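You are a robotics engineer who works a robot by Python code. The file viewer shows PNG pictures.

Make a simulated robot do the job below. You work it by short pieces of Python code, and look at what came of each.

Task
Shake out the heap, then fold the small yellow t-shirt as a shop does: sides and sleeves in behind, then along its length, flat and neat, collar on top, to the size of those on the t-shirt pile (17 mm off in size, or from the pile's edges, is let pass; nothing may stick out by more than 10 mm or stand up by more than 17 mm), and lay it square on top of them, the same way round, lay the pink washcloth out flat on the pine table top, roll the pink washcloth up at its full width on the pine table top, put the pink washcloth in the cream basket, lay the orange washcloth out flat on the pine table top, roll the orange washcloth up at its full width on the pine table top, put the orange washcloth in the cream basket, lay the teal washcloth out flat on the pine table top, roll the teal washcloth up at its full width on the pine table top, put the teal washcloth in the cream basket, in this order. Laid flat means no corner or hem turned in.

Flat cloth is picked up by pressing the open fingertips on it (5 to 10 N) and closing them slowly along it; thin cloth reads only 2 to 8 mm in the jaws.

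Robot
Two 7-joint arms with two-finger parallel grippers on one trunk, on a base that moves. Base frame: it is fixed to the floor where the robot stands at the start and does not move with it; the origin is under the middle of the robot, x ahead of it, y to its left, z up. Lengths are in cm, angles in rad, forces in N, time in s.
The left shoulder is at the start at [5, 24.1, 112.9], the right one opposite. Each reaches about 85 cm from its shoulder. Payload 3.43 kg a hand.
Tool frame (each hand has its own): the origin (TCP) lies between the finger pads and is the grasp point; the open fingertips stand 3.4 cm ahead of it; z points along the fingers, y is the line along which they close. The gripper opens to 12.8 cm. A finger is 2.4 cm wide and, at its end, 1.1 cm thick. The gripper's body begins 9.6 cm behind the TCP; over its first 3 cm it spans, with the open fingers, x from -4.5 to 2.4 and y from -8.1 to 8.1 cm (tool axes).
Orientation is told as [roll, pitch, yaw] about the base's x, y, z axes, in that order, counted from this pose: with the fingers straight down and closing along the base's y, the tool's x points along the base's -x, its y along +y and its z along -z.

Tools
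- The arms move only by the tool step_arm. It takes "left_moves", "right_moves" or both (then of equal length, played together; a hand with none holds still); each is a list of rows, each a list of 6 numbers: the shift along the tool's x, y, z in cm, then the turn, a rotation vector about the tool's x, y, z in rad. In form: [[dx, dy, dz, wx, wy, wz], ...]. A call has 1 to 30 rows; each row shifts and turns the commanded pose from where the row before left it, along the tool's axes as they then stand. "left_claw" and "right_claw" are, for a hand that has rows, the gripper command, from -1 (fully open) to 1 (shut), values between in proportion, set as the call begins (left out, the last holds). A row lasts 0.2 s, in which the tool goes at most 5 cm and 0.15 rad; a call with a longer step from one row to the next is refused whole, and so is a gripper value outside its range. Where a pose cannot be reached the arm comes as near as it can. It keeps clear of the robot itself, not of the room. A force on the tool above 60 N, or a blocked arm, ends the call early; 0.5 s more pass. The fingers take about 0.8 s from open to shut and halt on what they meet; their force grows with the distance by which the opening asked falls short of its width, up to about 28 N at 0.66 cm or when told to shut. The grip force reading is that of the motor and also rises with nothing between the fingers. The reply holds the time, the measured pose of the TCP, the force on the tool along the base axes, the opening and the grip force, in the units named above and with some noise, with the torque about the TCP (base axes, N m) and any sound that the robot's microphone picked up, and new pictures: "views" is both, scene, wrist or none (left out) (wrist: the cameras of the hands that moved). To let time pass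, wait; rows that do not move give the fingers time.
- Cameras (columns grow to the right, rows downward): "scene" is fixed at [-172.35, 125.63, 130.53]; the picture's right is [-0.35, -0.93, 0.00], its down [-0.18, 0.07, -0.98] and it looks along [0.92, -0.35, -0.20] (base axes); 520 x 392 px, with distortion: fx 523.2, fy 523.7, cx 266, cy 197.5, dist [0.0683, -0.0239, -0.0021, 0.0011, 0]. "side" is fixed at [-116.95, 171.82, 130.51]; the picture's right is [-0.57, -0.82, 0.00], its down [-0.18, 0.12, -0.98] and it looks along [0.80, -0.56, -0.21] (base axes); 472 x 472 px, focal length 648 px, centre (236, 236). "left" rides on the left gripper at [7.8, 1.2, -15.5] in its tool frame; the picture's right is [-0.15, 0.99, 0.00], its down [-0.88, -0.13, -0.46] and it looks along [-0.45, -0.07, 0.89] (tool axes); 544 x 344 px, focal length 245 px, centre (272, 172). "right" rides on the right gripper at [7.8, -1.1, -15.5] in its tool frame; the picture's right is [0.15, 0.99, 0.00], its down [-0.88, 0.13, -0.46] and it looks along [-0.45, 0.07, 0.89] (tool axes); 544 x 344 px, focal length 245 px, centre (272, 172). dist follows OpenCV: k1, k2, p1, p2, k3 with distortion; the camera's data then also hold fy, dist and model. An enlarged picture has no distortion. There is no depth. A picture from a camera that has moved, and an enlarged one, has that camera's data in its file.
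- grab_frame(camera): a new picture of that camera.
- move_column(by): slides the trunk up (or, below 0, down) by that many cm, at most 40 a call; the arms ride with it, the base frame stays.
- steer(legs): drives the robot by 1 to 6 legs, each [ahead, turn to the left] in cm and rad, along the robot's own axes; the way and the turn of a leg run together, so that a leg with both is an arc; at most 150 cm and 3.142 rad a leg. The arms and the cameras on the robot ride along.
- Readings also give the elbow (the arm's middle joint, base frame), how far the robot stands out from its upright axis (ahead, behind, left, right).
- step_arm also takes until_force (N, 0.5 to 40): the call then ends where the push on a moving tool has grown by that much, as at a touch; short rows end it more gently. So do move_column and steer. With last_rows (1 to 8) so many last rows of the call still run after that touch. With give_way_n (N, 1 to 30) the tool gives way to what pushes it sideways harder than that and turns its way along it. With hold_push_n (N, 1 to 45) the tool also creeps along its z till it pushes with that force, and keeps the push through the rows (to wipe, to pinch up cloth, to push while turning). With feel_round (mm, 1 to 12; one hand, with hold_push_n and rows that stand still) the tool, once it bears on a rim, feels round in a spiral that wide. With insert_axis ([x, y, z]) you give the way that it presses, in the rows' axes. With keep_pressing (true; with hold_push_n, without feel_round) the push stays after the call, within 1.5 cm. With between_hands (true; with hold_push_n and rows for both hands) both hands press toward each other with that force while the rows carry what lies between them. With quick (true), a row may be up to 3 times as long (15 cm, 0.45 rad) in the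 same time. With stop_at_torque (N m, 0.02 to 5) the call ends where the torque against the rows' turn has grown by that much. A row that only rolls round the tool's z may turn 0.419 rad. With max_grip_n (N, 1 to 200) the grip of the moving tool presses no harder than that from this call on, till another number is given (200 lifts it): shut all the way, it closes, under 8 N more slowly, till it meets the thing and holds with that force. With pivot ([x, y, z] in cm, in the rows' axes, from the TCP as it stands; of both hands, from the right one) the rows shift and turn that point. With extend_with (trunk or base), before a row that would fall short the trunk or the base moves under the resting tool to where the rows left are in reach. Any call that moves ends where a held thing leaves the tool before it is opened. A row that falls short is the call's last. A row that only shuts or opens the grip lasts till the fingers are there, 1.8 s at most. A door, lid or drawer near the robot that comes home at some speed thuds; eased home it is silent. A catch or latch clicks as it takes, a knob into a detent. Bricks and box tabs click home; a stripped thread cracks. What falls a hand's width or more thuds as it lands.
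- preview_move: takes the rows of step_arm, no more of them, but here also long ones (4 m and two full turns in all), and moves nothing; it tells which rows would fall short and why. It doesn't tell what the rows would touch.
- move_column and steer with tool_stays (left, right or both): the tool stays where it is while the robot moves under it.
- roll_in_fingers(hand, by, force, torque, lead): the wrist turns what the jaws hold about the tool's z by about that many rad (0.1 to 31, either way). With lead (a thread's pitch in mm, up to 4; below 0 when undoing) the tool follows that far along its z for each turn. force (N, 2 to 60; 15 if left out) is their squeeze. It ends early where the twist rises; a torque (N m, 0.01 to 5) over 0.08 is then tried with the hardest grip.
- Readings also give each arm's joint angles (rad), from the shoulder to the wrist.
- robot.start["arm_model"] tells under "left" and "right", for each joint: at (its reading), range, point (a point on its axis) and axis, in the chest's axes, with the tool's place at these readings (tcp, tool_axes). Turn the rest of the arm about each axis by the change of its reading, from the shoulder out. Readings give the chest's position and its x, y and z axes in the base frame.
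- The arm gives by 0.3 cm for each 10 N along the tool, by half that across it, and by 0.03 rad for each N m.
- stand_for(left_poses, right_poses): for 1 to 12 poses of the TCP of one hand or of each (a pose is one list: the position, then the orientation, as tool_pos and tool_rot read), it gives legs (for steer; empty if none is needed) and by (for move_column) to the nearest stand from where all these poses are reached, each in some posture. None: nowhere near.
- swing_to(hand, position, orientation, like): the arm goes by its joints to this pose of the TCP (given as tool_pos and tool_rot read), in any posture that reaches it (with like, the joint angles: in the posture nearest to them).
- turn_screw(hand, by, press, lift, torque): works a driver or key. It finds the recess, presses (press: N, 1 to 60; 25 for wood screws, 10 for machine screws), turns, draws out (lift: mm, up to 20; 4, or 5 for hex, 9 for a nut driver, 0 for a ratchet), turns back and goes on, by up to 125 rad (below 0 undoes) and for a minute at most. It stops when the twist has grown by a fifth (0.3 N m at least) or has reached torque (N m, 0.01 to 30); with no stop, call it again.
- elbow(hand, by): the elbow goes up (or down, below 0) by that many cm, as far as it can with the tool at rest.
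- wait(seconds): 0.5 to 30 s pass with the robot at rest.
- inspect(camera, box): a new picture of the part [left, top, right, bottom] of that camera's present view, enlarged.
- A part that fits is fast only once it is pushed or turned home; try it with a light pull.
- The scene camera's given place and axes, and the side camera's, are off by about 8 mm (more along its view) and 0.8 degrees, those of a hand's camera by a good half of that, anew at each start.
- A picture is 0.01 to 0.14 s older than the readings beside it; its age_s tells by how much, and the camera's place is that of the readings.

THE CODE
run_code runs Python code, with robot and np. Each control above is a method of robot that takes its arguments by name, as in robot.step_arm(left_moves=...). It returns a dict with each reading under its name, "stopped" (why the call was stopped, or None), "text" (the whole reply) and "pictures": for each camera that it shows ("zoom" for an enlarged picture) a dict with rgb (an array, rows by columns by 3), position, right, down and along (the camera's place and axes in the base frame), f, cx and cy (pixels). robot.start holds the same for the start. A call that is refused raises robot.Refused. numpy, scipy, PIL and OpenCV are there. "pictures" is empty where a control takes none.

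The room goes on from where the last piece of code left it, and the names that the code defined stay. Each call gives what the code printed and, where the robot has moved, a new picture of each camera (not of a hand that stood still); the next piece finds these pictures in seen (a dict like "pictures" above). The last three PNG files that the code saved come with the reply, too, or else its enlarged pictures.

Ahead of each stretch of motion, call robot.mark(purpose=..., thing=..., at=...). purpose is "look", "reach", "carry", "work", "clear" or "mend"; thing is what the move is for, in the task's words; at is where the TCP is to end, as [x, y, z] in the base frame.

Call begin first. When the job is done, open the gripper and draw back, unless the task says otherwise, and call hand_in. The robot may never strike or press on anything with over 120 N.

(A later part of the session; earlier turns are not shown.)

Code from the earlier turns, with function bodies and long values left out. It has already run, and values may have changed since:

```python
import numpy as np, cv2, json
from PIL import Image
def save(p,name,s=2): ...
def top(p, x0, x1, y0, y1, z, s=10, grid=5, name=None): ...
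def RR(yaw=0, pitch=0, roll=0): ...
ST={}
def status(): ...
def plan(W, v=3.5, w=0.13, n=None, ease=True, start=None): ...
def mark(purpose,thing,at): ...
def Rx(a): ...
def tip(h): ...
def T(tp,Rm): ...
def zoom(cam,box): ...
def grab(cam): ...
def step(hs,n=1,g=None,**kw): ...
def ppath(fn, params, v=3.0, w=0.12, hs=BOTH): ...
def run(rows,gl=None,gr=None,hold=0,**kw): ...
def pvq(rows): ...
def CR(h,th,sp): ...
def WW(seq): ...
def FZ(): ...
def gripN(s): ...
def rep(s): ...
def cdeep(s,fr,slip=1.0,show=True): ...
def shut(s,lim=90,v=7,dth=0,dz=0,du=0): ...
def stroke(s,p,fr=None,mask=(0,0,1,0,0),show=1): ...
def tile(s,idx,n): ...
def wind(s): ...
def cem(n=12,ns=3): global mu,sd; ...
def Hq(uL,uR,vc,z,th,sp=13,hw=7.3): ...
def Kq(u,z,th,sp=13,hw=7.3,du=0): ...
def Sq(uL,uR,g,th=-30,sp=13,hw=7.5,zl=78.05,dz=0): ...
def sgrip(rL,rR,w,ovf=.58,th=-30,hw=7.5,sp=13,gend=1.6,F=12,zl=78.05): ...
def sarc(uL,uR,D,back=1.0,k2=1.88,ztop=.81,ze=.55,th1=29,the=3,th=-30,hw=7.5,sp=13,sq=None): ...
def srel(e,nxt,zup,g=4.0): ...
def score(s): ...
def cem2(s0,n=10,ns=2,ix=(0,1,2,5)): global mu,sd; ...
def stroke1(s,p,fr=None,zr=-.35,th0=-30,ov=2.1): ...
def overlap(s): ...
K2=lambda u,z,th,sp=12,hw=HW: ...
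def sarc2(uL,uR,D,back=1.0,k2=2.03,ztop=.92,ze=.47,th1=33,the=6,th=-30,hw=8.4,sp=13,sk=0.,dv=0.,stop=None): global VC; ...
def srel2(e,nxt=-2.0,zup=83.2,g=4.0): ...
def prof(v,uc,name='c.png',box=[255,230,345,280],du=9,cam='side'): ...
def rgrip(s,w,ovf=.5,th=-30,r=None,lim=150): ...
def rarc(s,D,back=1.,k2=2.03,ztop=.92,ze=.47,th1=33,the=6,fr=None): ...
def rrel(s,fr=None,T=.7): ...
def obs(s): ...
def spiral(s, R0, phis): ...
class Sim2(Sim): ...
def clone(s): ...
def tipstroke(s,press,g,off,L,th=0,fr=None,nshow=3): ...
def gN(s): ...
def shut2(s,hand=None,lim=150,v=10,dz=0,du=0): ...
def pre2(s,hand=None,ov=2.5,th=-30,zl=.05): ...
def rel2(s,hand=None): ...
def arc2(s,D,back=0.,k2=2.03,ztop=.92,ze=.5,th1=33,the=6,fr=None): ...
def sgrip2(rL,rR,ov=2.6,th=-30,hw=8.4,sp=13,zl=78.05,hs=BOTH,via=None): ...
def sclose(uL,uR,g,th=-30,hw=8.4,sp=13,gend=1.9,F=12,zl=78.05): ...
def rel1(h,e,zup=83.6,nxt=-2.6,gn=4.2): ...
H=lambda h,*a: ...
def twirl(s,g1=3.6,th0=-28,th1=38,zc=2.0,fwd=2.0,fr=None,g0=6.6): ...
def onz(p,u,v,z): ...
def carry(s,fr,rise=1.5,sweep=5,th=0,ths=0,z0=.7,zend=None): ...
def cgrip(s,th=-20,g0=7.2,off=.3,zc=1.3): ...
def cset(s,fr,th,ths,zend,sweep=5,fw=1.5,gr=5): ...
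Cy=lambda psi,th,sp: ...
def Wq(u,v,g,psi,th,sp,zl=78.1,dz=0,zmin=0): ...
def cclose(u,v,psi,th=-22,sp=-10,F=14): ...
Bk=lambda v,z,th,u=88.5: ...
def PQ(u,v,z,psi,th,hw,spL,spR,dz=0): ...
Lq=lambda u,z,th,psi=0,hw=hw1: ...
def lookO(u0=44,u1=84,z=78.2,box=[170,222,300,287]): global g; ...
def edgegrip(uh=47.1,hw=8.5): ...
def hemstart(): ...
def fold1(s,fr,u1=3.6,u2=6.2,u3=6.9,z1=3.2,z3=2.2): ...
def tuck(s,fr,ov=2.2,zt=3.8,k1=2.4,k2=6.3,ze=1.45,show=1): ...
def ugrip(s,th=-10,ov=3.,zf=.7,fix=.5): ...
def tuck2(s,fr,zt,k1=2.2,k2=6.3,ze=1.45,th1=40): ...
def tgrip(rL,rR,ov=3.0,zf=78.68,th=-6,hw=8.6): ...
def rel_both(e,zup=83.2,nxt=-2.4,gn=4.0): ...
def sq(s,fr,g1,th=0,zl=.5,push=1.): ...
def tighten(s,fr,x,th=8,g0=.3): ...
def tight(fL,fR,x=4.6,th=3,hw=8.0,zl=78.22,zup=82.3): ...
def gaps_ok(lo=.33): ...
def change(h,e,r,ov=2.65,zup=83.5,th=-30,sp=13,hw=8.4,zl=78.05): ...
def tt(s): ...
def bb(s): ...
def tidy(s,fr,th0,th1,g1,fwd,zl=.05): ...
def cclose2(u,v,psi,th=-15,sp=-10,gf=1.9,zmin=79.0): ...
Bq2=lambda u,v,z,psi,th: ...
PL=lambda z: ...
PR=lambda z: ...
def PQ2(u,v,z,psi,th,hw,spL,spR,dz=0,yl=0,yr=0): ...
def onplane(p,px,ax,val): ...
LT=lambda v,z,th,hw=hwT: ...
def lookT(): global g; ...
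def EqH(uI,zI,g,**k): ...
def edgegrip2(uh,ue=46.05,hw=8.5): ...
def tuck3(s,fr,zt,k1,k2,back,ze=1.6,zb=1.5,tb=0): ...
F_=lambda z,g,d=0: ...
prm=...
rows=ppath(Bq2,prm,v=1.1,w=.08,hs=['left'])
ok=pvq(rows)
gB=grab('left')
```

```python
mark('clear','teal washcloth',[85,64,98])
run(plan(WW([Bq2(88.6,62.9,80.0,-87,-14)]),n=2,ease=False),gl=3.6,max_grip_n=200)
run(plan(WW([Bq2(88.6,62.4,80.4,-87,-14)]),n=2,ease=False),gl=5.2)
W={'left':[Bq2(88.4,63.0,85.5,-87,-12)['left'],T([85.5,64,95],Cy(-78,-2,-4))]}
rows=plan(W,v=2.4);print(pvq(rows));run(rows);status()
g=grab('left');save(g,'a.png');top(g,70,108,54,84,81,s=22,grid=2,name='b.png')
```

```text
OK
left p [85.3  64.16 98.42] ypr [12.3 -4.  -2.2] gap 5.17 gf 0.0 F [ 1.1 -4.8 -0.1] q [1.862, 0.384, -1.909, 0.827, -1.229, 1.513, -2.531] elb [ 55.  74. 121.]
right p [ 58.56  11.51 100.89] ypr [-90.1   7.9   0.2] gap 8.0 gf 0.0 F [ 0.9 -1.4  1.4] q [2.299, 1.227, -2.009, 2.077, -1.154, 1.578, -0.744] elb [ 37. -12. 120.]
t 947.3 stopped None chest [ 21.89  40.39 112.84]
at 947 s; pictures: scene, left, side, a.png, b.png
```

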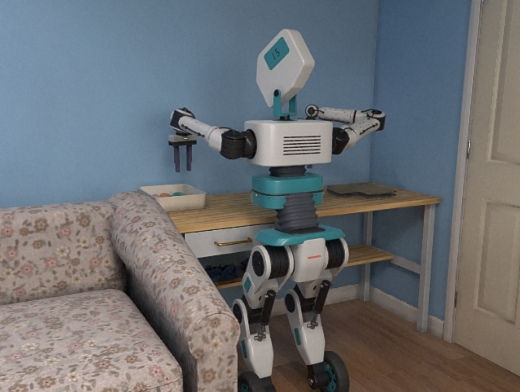

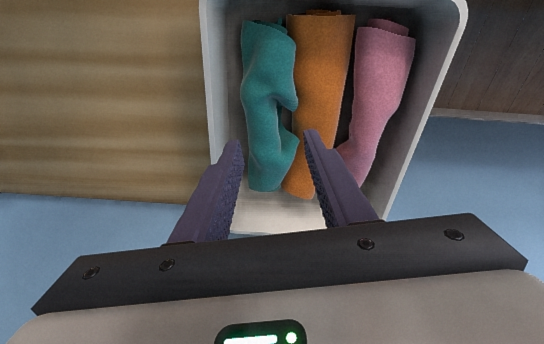

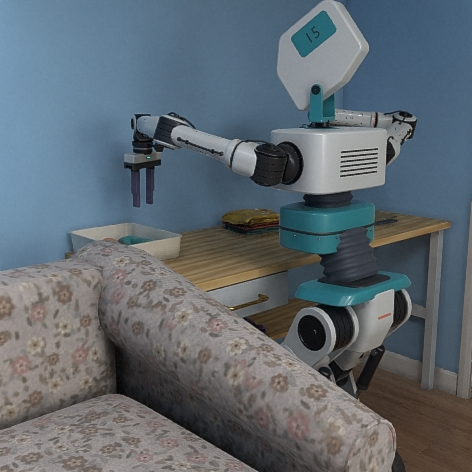

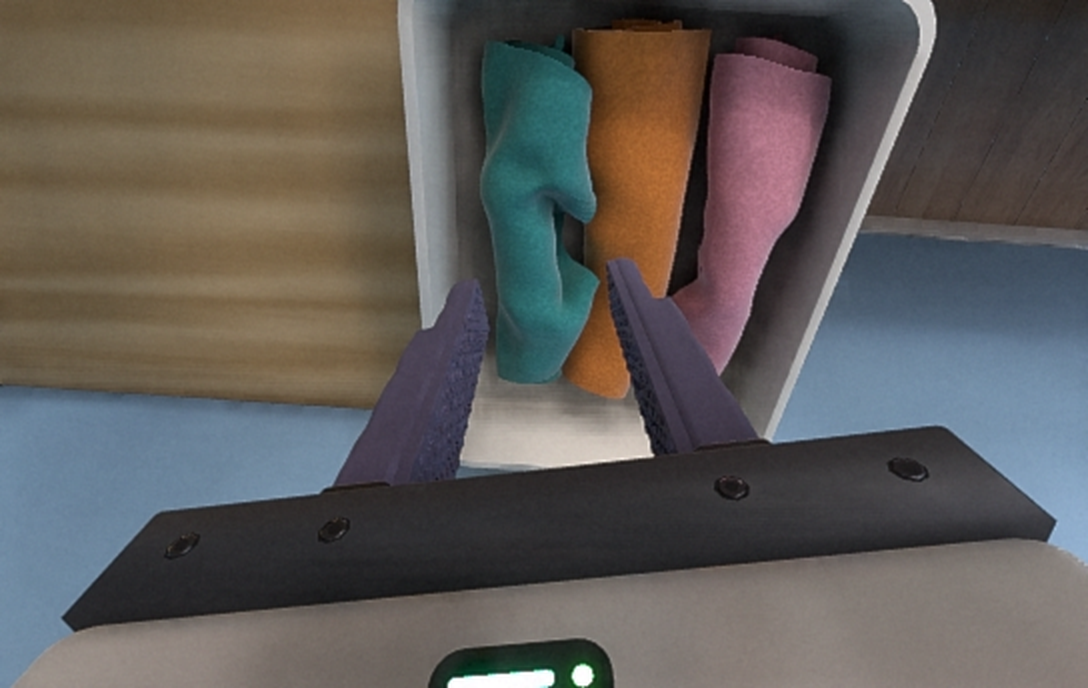

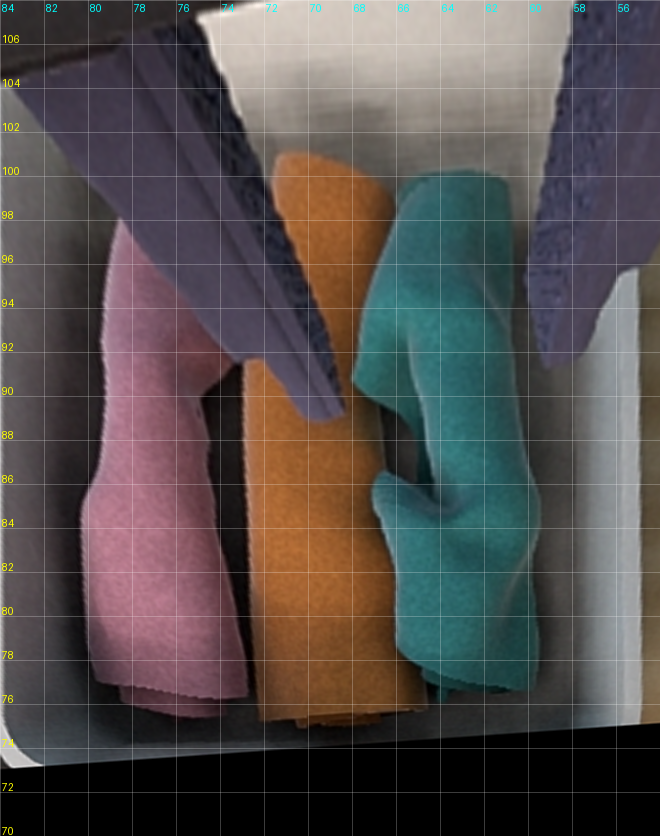

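```python
g1=g
mark('mend','teal washcloth',[94,63.6,88.5])
rows=plan({'left':[T([91.5,63.8,90.5],RR(9,-16,0)),T([94.8,63.6,85.2],RR(6,-25,0))]},v=2.6);ok=pvq(rows);print(ok)
if ok=='OK': run(rows,gl=5.8)
g=grab('left');save(g,'a.png');ims=[]
for p in (g1,g):
    top(p,80,106,55,77,82,s=26,grid=2,name='b.png');ims.append(np.array(Image.open('b.png')))
Image.fromarray(np.hstack(ims)).save('b.png');print(g1['position'],g['position'])
```

```text
OK
[ 76.52  63.9  113.39] [79.89 62.93 99.17]
at 949 s; pictures: scene, left, side, a.png, b.png
```

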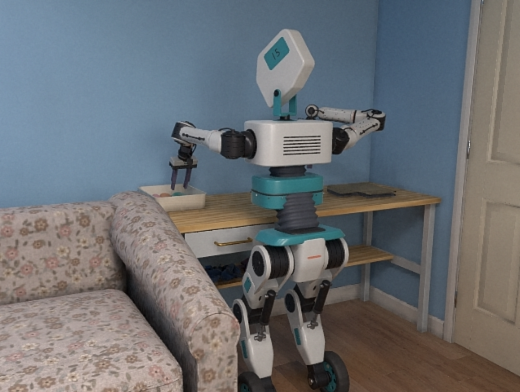

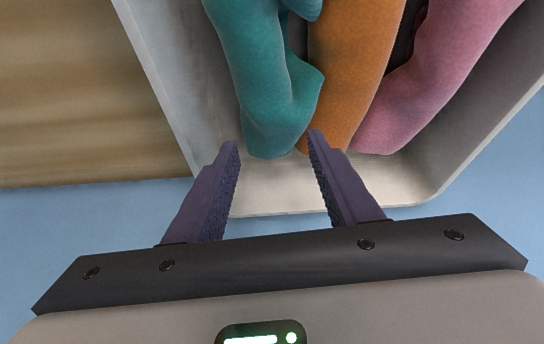

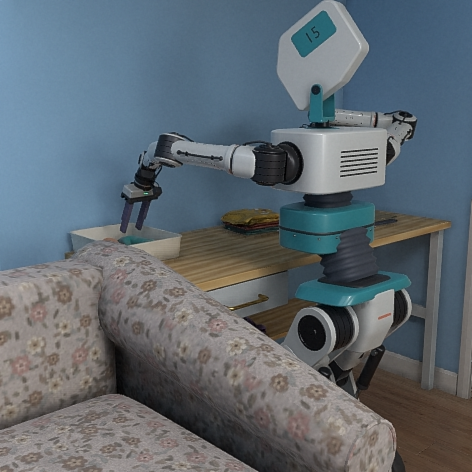

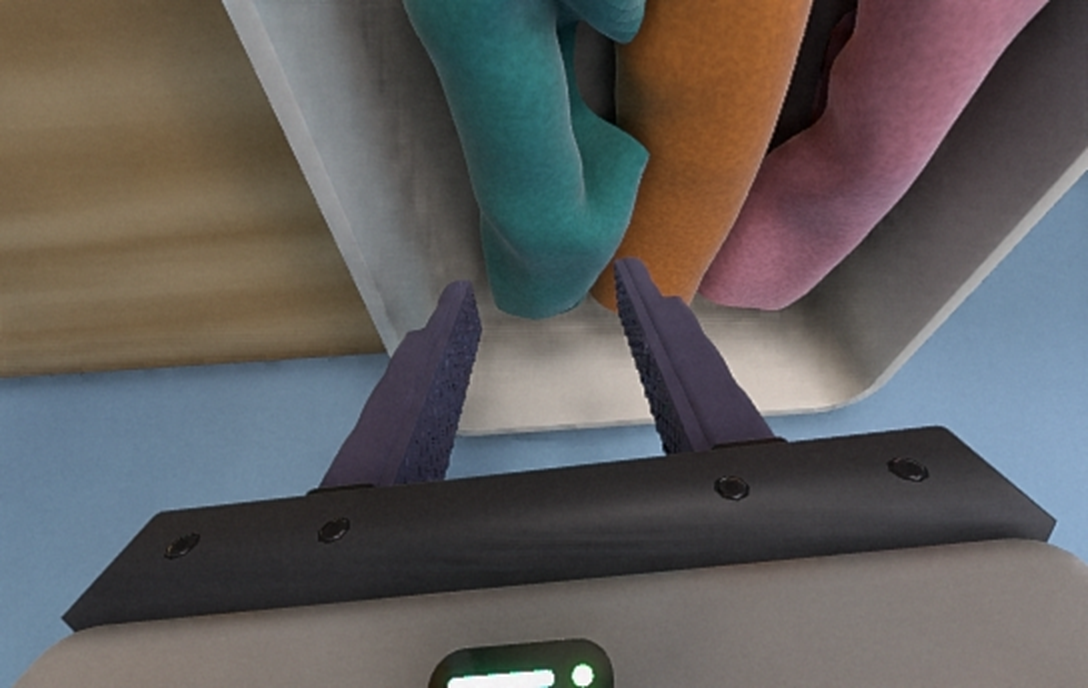

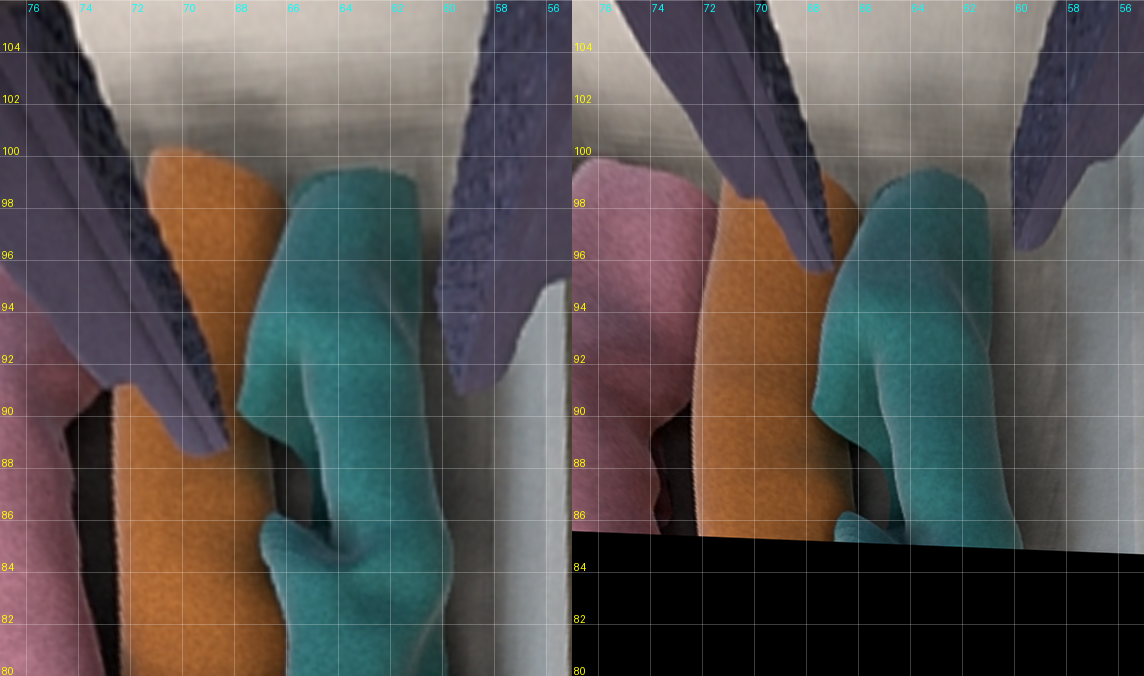

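```python
mark('mend','teal washcloth',[99.3,63.2,84])
rows=plan({'left':[T([97.0,63.5,82.6],RR(5,-28,0)),T([98.0,63.5,79.9],RR(5,-29,0))]},v=1.4);ok=pvq(rows);print(ok);assert ok=='OK'
run(rows);print(ST['left_ft_force'])
step(['left'],2,g=3.8);step(['left'],2,g=2.4);print(ST['left_finger_gap'],ST['left_gripper_force'])
save(grab('left'),'c.png',1)
rows=plan({'left':[T([99.3,63.1,81.0],RR(4,-32,0)),T([101.2,62.6,81.2],RR(3,-35,0))]},v=1.0);ok=pvq(rows);print(ok)
if ok=='OK': run(rows,hold=1);print(ST['left_ft_force'],ST['left_finger_gap'],ST['left_gripper_force'])
g=grab('left');save(g,'a.png');top(g,80,106,55,77,82,s=26,grid=2,name='b.png')
```

```text
OK
[0.4, -5.2, 6.3]
2.37 5.0
OK
[1.6, -5.7, 0.9] 2.42 2.4
at 954 s; pictures: scene, left, side, c.png, a.png, b.png
```

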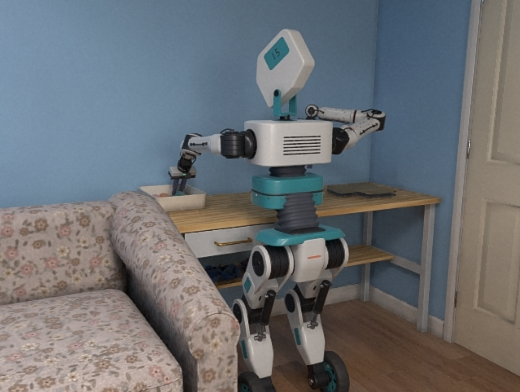

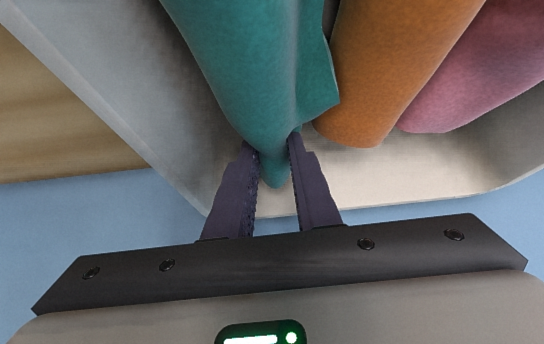

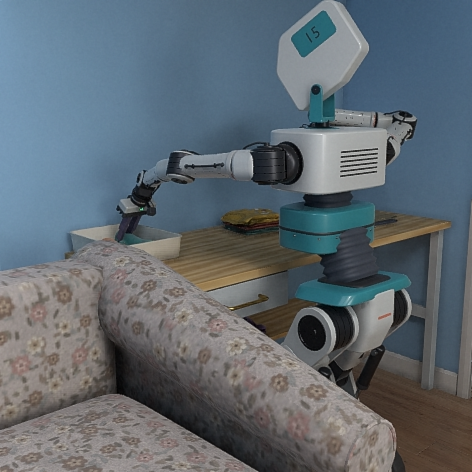

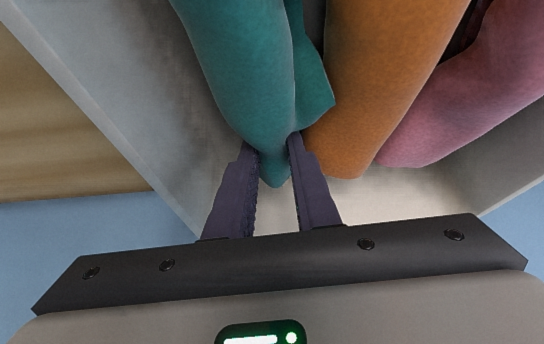

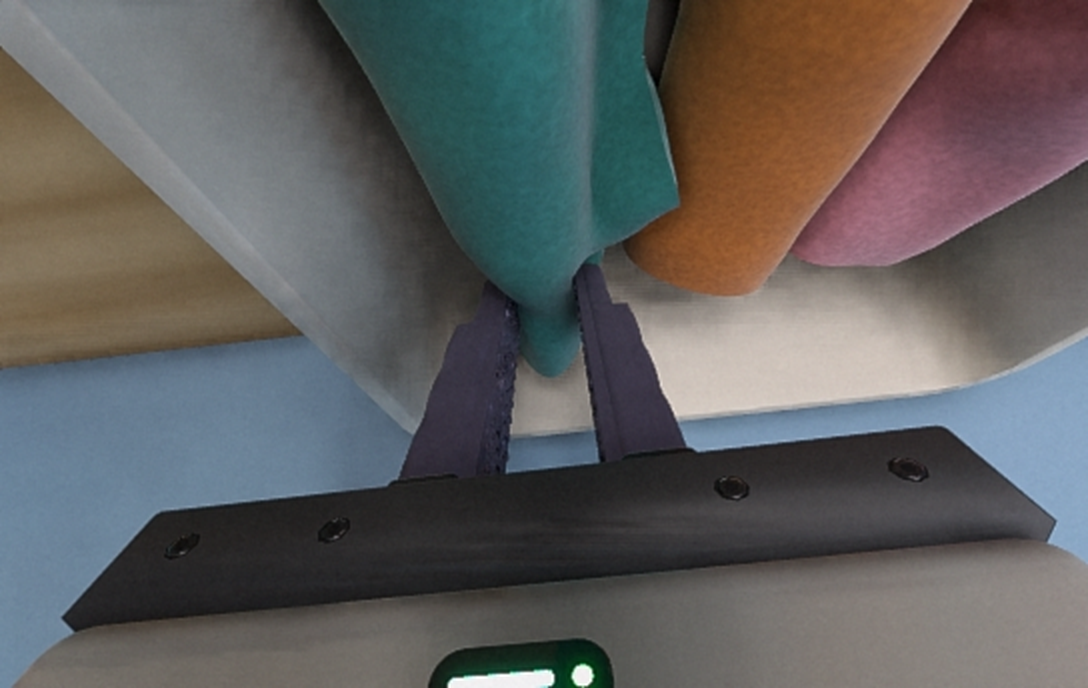

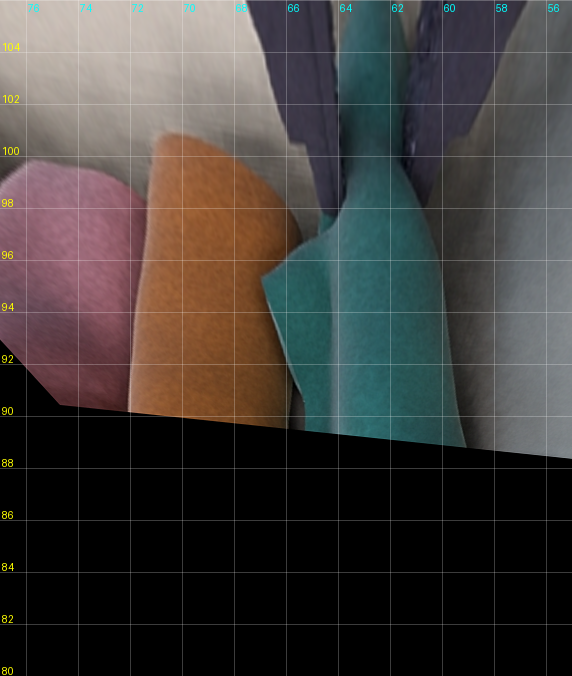

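```python
mark('mend','teal washcloth',[98.6,61.9,87])
rows=plan({'left':[T([100.9,61.7,82.8],RR(3,-35,-10)),T([100.4,60.6,84.3],RR(2,-36,-22))]},v=1.2,w=.1);ok=pvq(rows);print(ok)
if ok=='OK': run(rows,gl=2.1,hold=1);print(ST['left_ft_force'],ST['left_finger_gap'],ST['left_gripper_force'])
g=grab('left');save(g,'a.png');top(g,80,106,55,77,82,s=26,grid=2,name='b.png');save(zoom('side',[75,205,185,275]),'c.png')
```

```text
left hand would fall short: row 5 (row 5: joint 7 at its end (1 is at the shoulder); short by 0.3 cm and 0.052 rad; another posture of the arm reaches the last pose; with
at 954 s; pictures: scene, side, a.png, b.png, c.png
```

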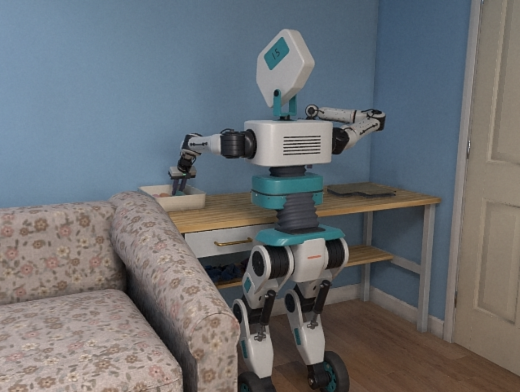

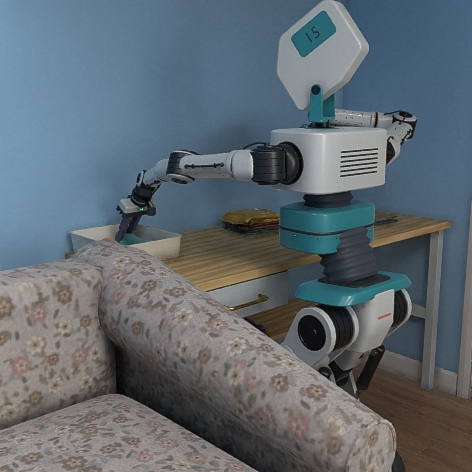

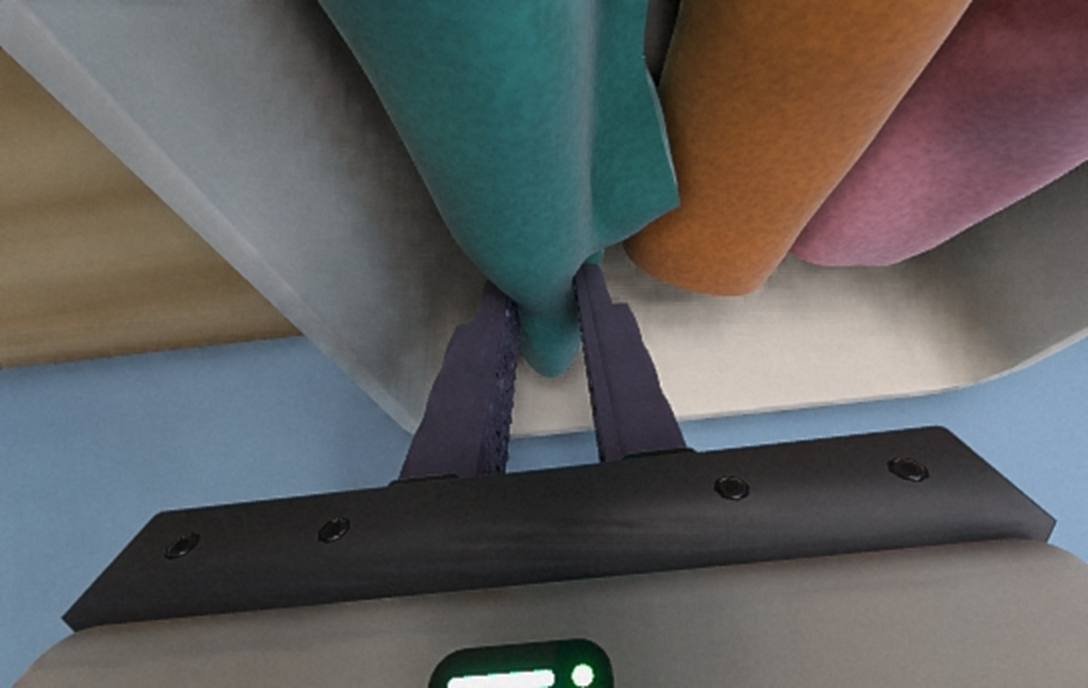

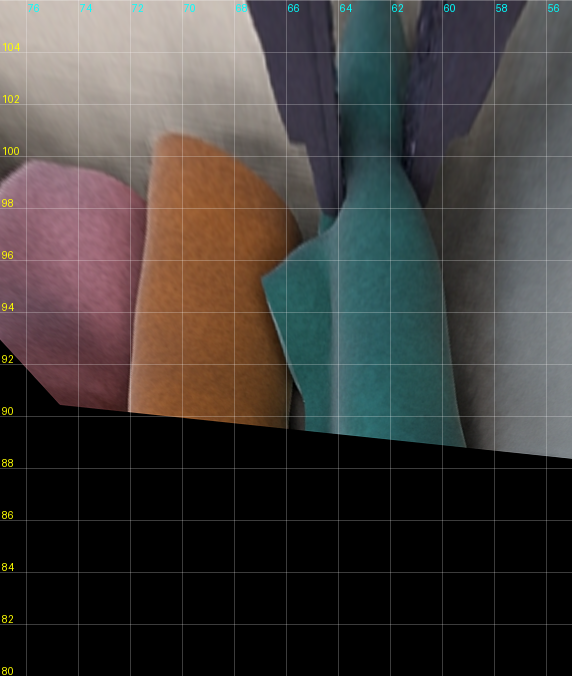

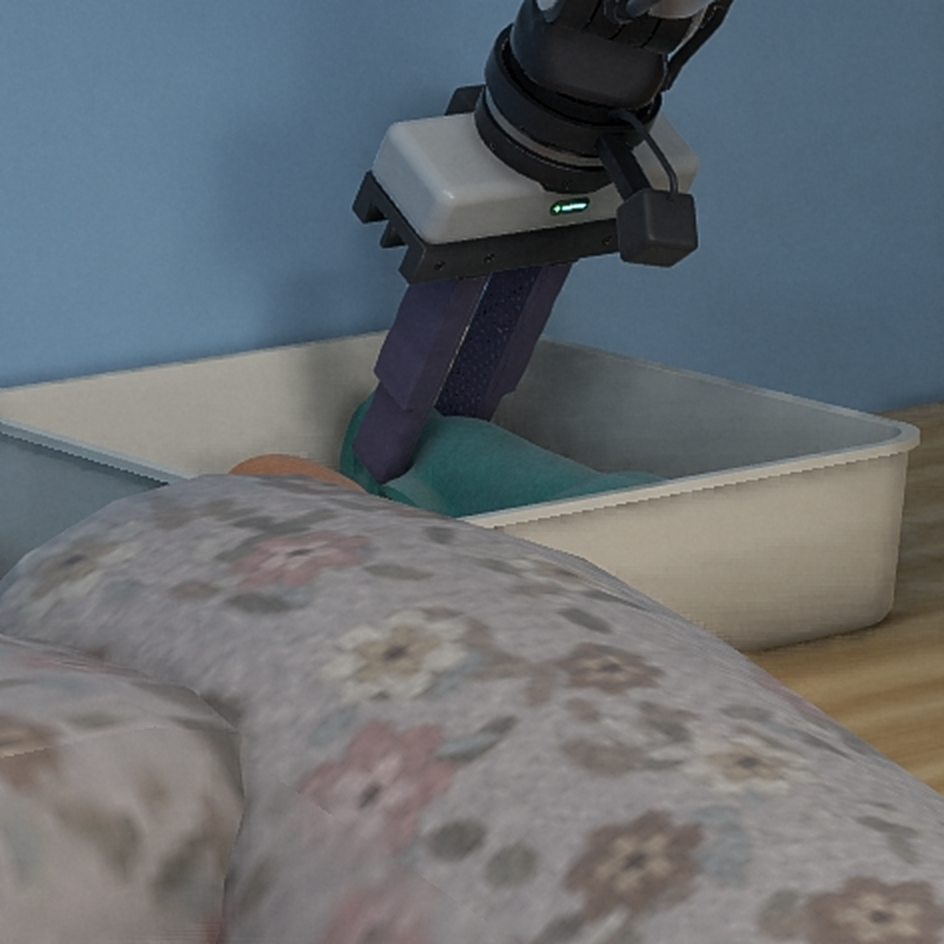

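```python
TW=lambda a,yaw=5,p=-35:Rx(a)@RR(yaw,p,0)
print(np.round(TW(-15)[:,2],2))
for a,yaw in [(-18,5),(-15,6),(-12,6),(-8,6)]:
    rows=plan({'left':[T([100.9,61.7,82.8],TW(a/2,4)),T([100.4,60.6,84.3],TW(a,yaw,-36))]},v=1.2,w=.1);ok=pvq(rows);print(a,ok[:60])
    if ok=='OK': break
if ok=='OK': run(rows,gl=2.1,hold=1);print(ST['left_ft_force'],ST['left_finger_gap'],ST['left_gripper_force'],ST['left_joint angles'])
g=grab('left');save(g,'a.png');top(g,80,106,55,77,82,s=26,grid=2,name='b.png');save(zoom('side',[75,205,185,275]),'c.png')
```

```text
[ 0.57 -0.16 -0.8 ]
-18 OK
[0.5, -6.0, -0.2] 2.16 3.9 [1.529, 0.379, -1.806, 0.735, -1.405, 0.705, -2.618]
at 956 s; pictures: scene, left, side, a.png, b.png, c.png
```

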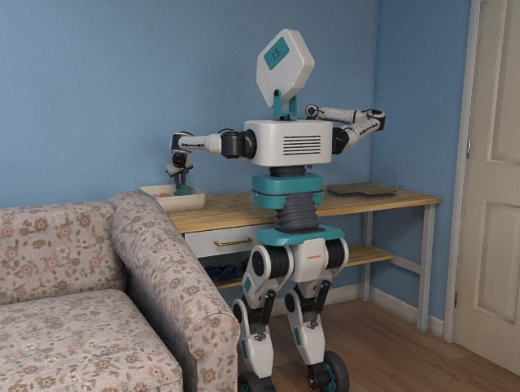

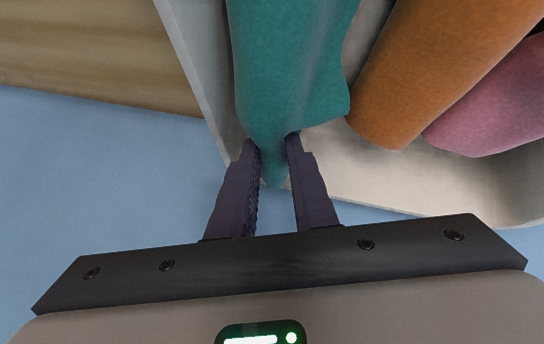

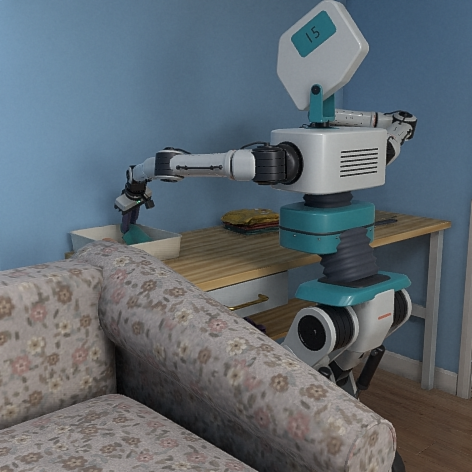

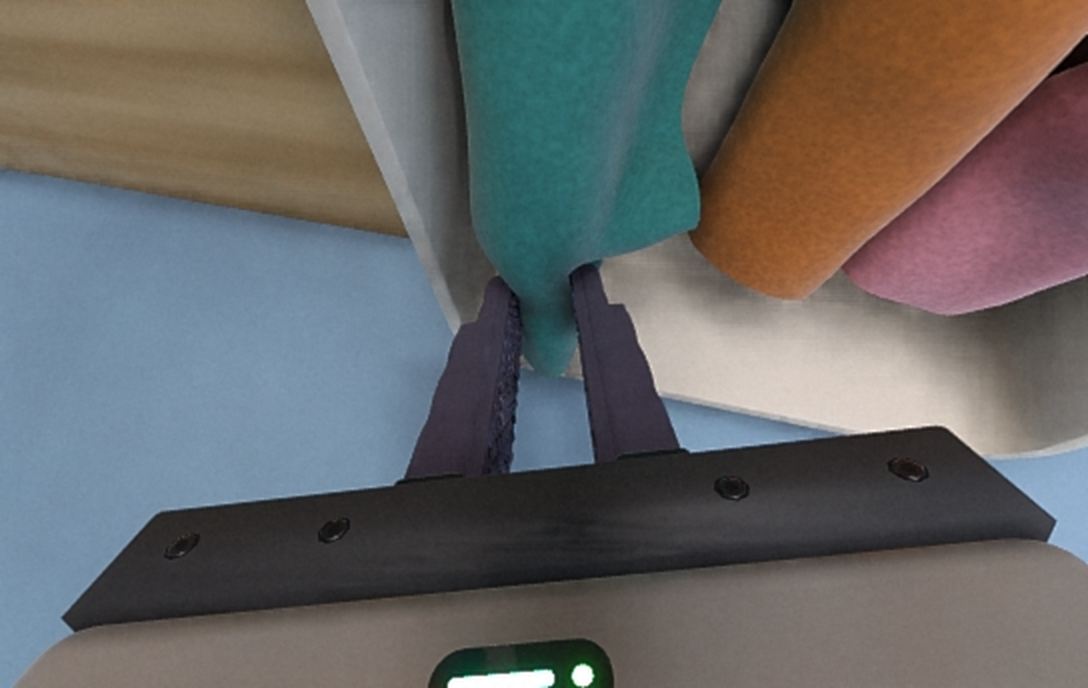

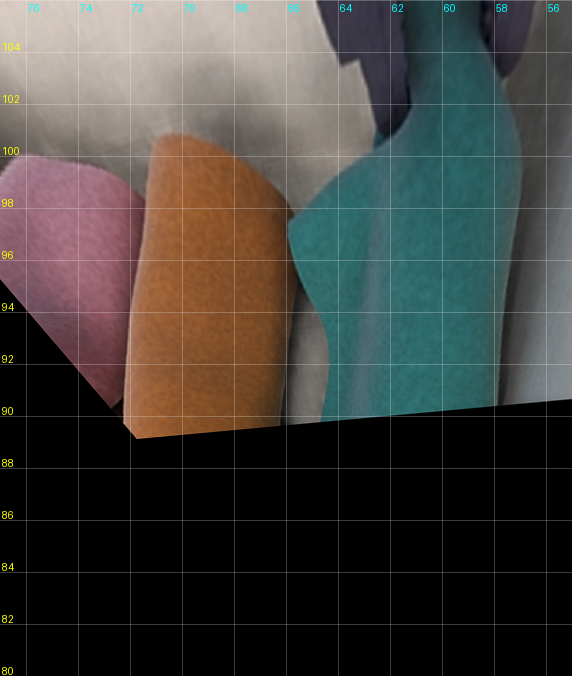

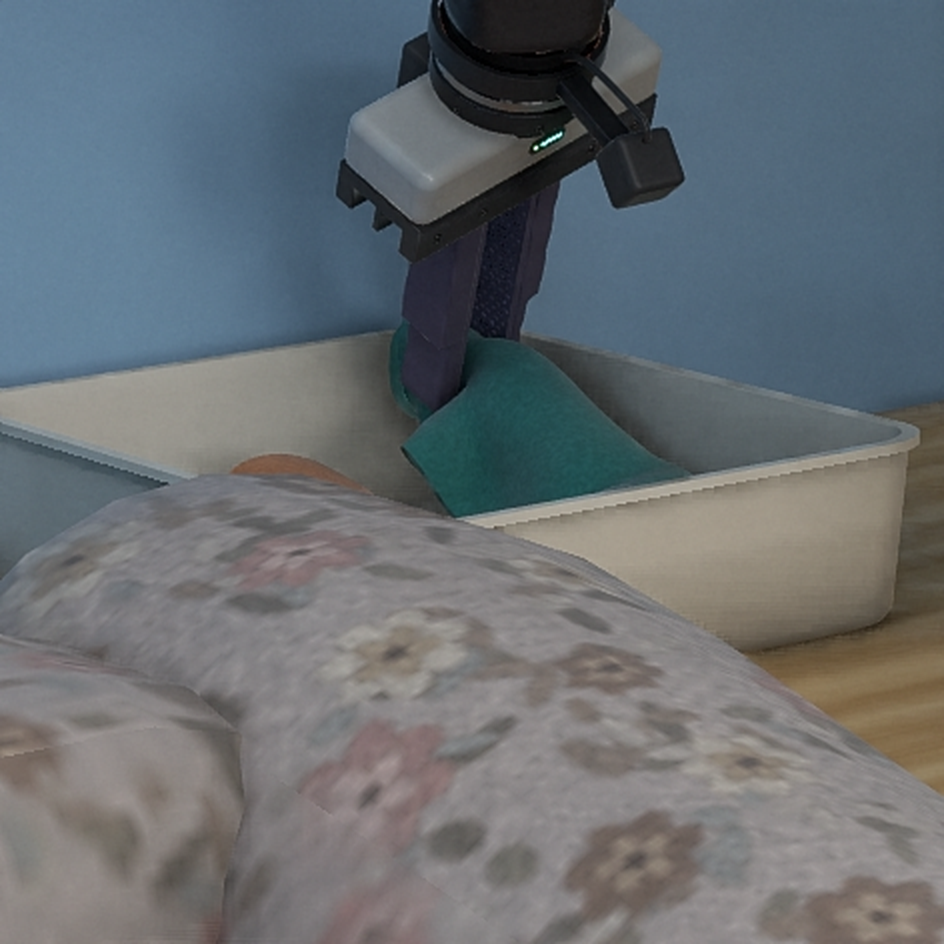

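```python
mark('mend','teal washcloth',[99,63.3,83])
W={'left':[T([100.5,60.4,82.0],TW(-25,5,-36)),T([100.7,60.7,80.5],TW(-25,5,-36)),T([101.0,62.7,80.3],TW(-22,5,-36))]}
rows=plan(W,v=1.0,w=.1);ok=pvq(rows);print(ok);assert ok=='OK'
run(rows);print(ST['left_ft_force'],ST['left_finger_gap'])
g=grab('left');save(g,'c.png',1)
mark('clear','teal washcloth',[85,64,98])
run(plan({'left':[T([101.0,62.5,80.6],TW(-20,5,-36))]},n=2,ease=False),gl=3.8,max_grip_n=200)
run(plan({'left':[T([100.8,62.5,81.6],TW(-17,5,-36))]},n=2,ease=False),gl=5.2)
W={'left':[T([98.6,63.2,86],TW(-10,6,-33)),T([91,63.5,92],RR(9,-15,0)),T([84,63.5,94],RR(12,-3,-2))]}
rows=plan(W,v=2.8);ok=pvq(rows);print(ok);assert ok=='OK';run(rows)
g=grab('left');save(g,'a.png');top(g,70,108,54,84,81.5,s=22,grid=2,name='b.png')
```

```text
OK
[0.4, -5.8, -0.1] 2.14
OK
at 962 s; pictures: scene, left, side, c.png, a.png, b.png
```

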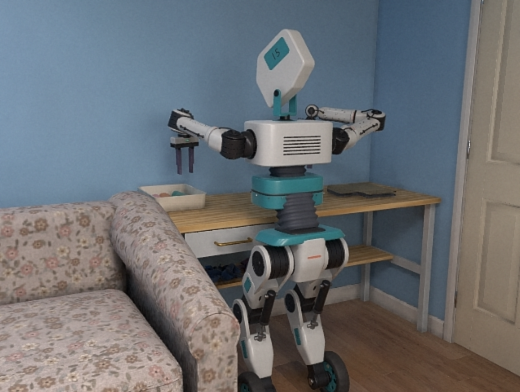

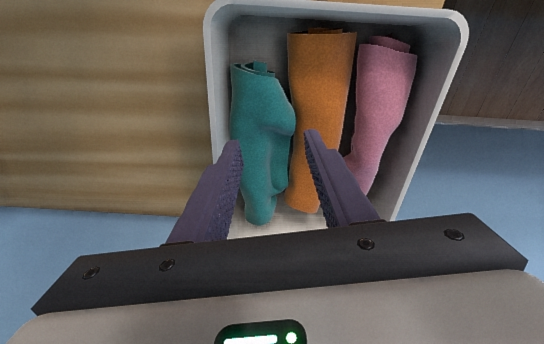

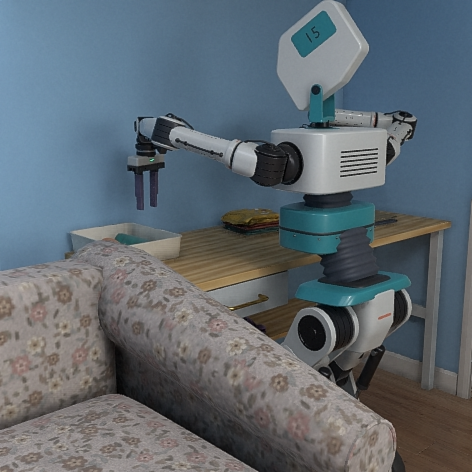

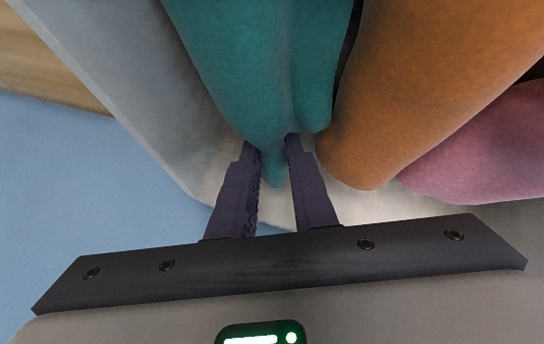

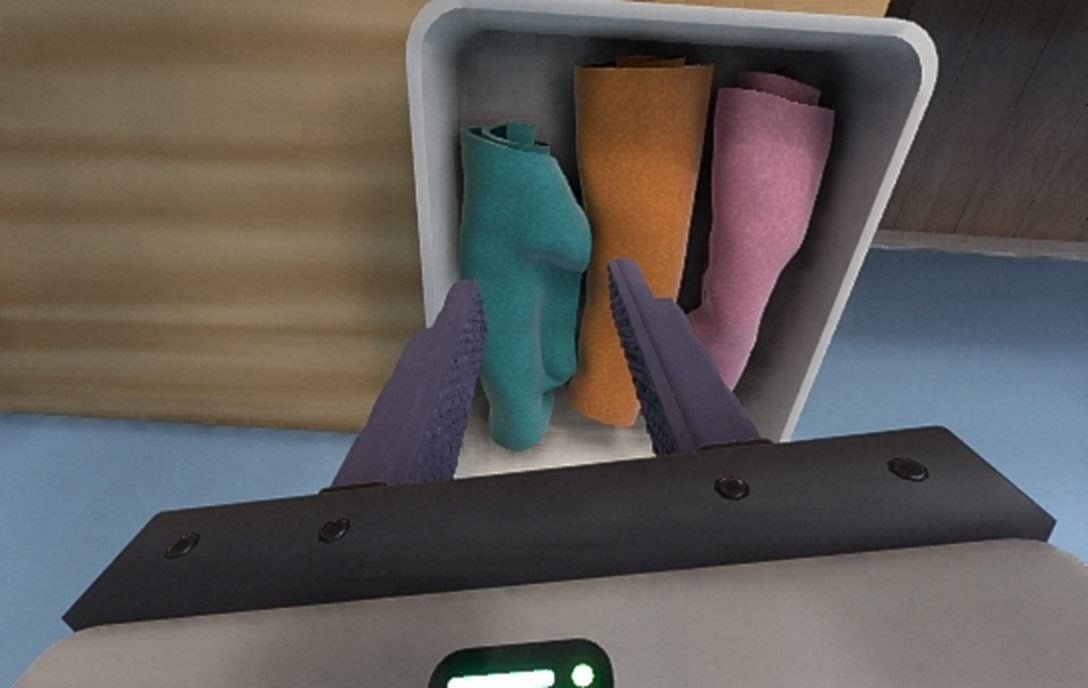

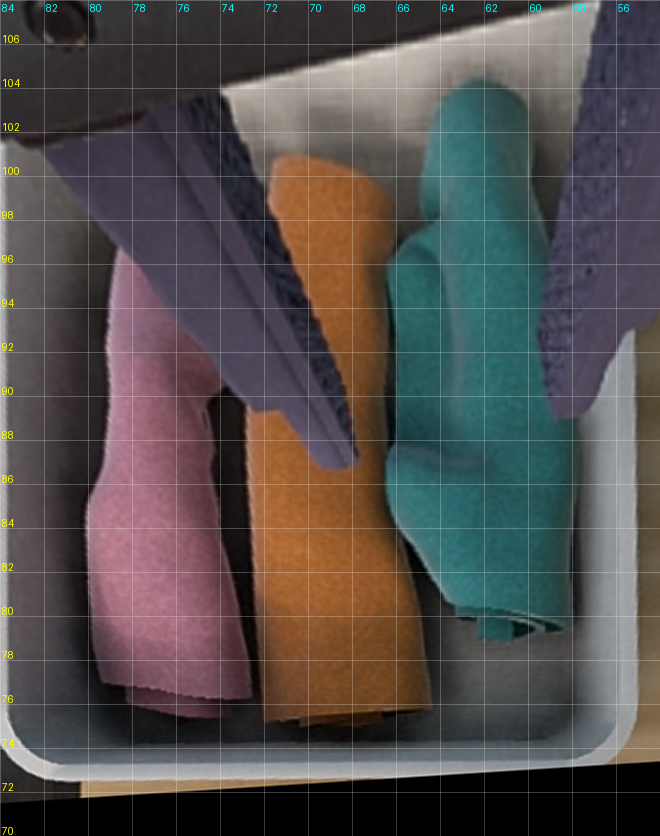

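```python
mark('mend','teal washcloth',[87.1,61.4,83.5])
RS=CR('left',-2,0)
W={'left':[T([86,62.3,90.5],RR(55,0,0)),T([87.2,61.4,85.5],RS)]}
rows=plan(W,v=2.6,w=.145);ok=pvq(rows);print(ok);assert ok=='OK';run(rows,gl=9.4);f0=FZ()
g=grab('left');top(g,74,106,54,72,82,s=24,grid=2,name='b.png')
rows=plan({'left':[T([87.2,61.4,80.3],RS)]},v=1.2);ok=pvq(rows);print(ok);assert ok=='OK';run(rows,hold=1);print(f0,FZ(),tip('left'),ST['left_joint angles'])
g=grab('left');save(g,'a.png')
```

```text
OK
OK
[1.7, -0.1] [5.6, 0.0] [87.13 61.38 80.44] [1.592, 0.183, -2.012, 0.541, -1.189, 1.339, -1.264]
at 966 s; pictures: scene, left, side, b.png, a.png
```

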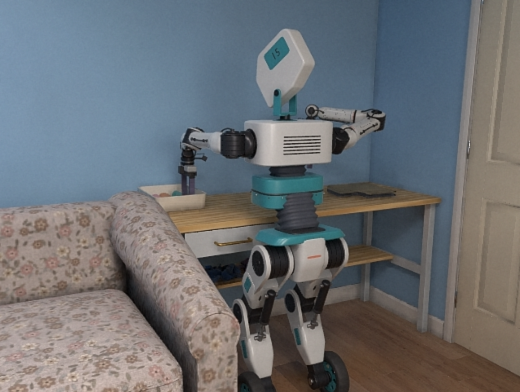

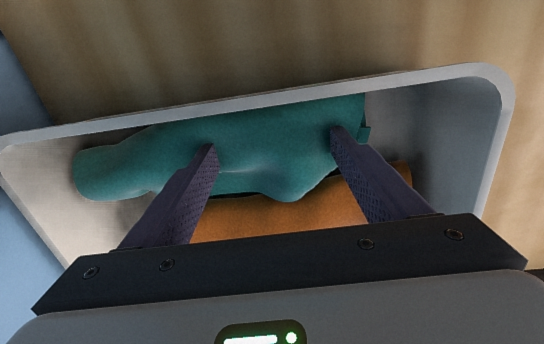

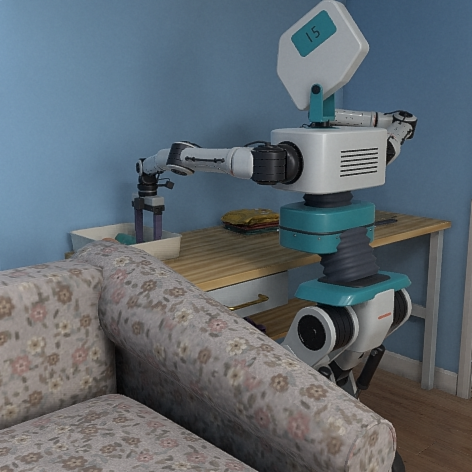

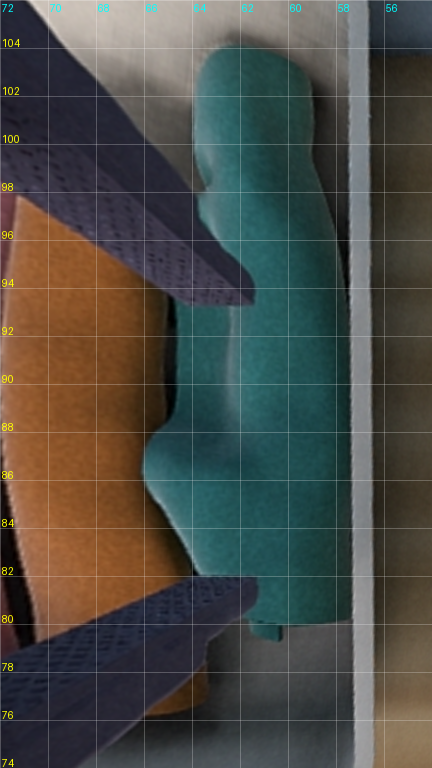

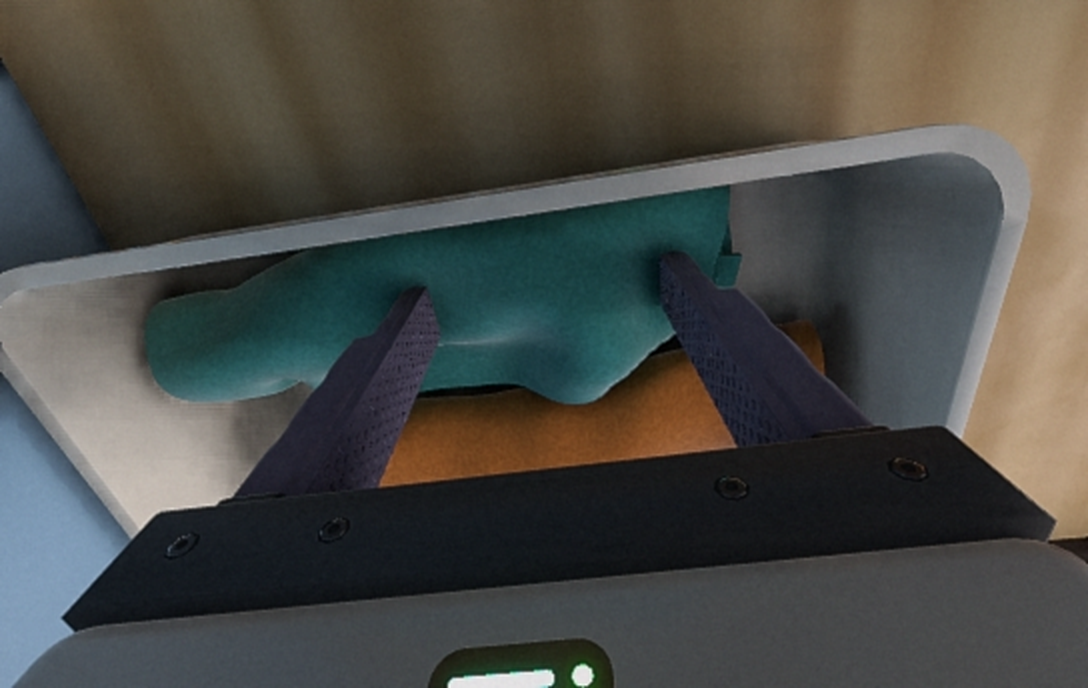

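```python
mark('mend','teal washcloth',[85.6,61.4,83.7])
ims=[]
for gg in (10.9,12.4):
    run(plan({'left':[T([87.2-(gg-9.4)/2,61.4,80.3],RS)]},n=2,ease=False),gl=gg);print(FZ(),ST['left_finger_gap'],ST['left_gripper_force'])
    ims.append(grab('left')['rgb'][40:240])
save(np.vstack(ims),'a.png')
```

```text
[4.4, 0.4] 10.88 0.1
[5.8, 1.0] 12.31 0.0
at 969 s; pictures: scene, left, side, a.png
```

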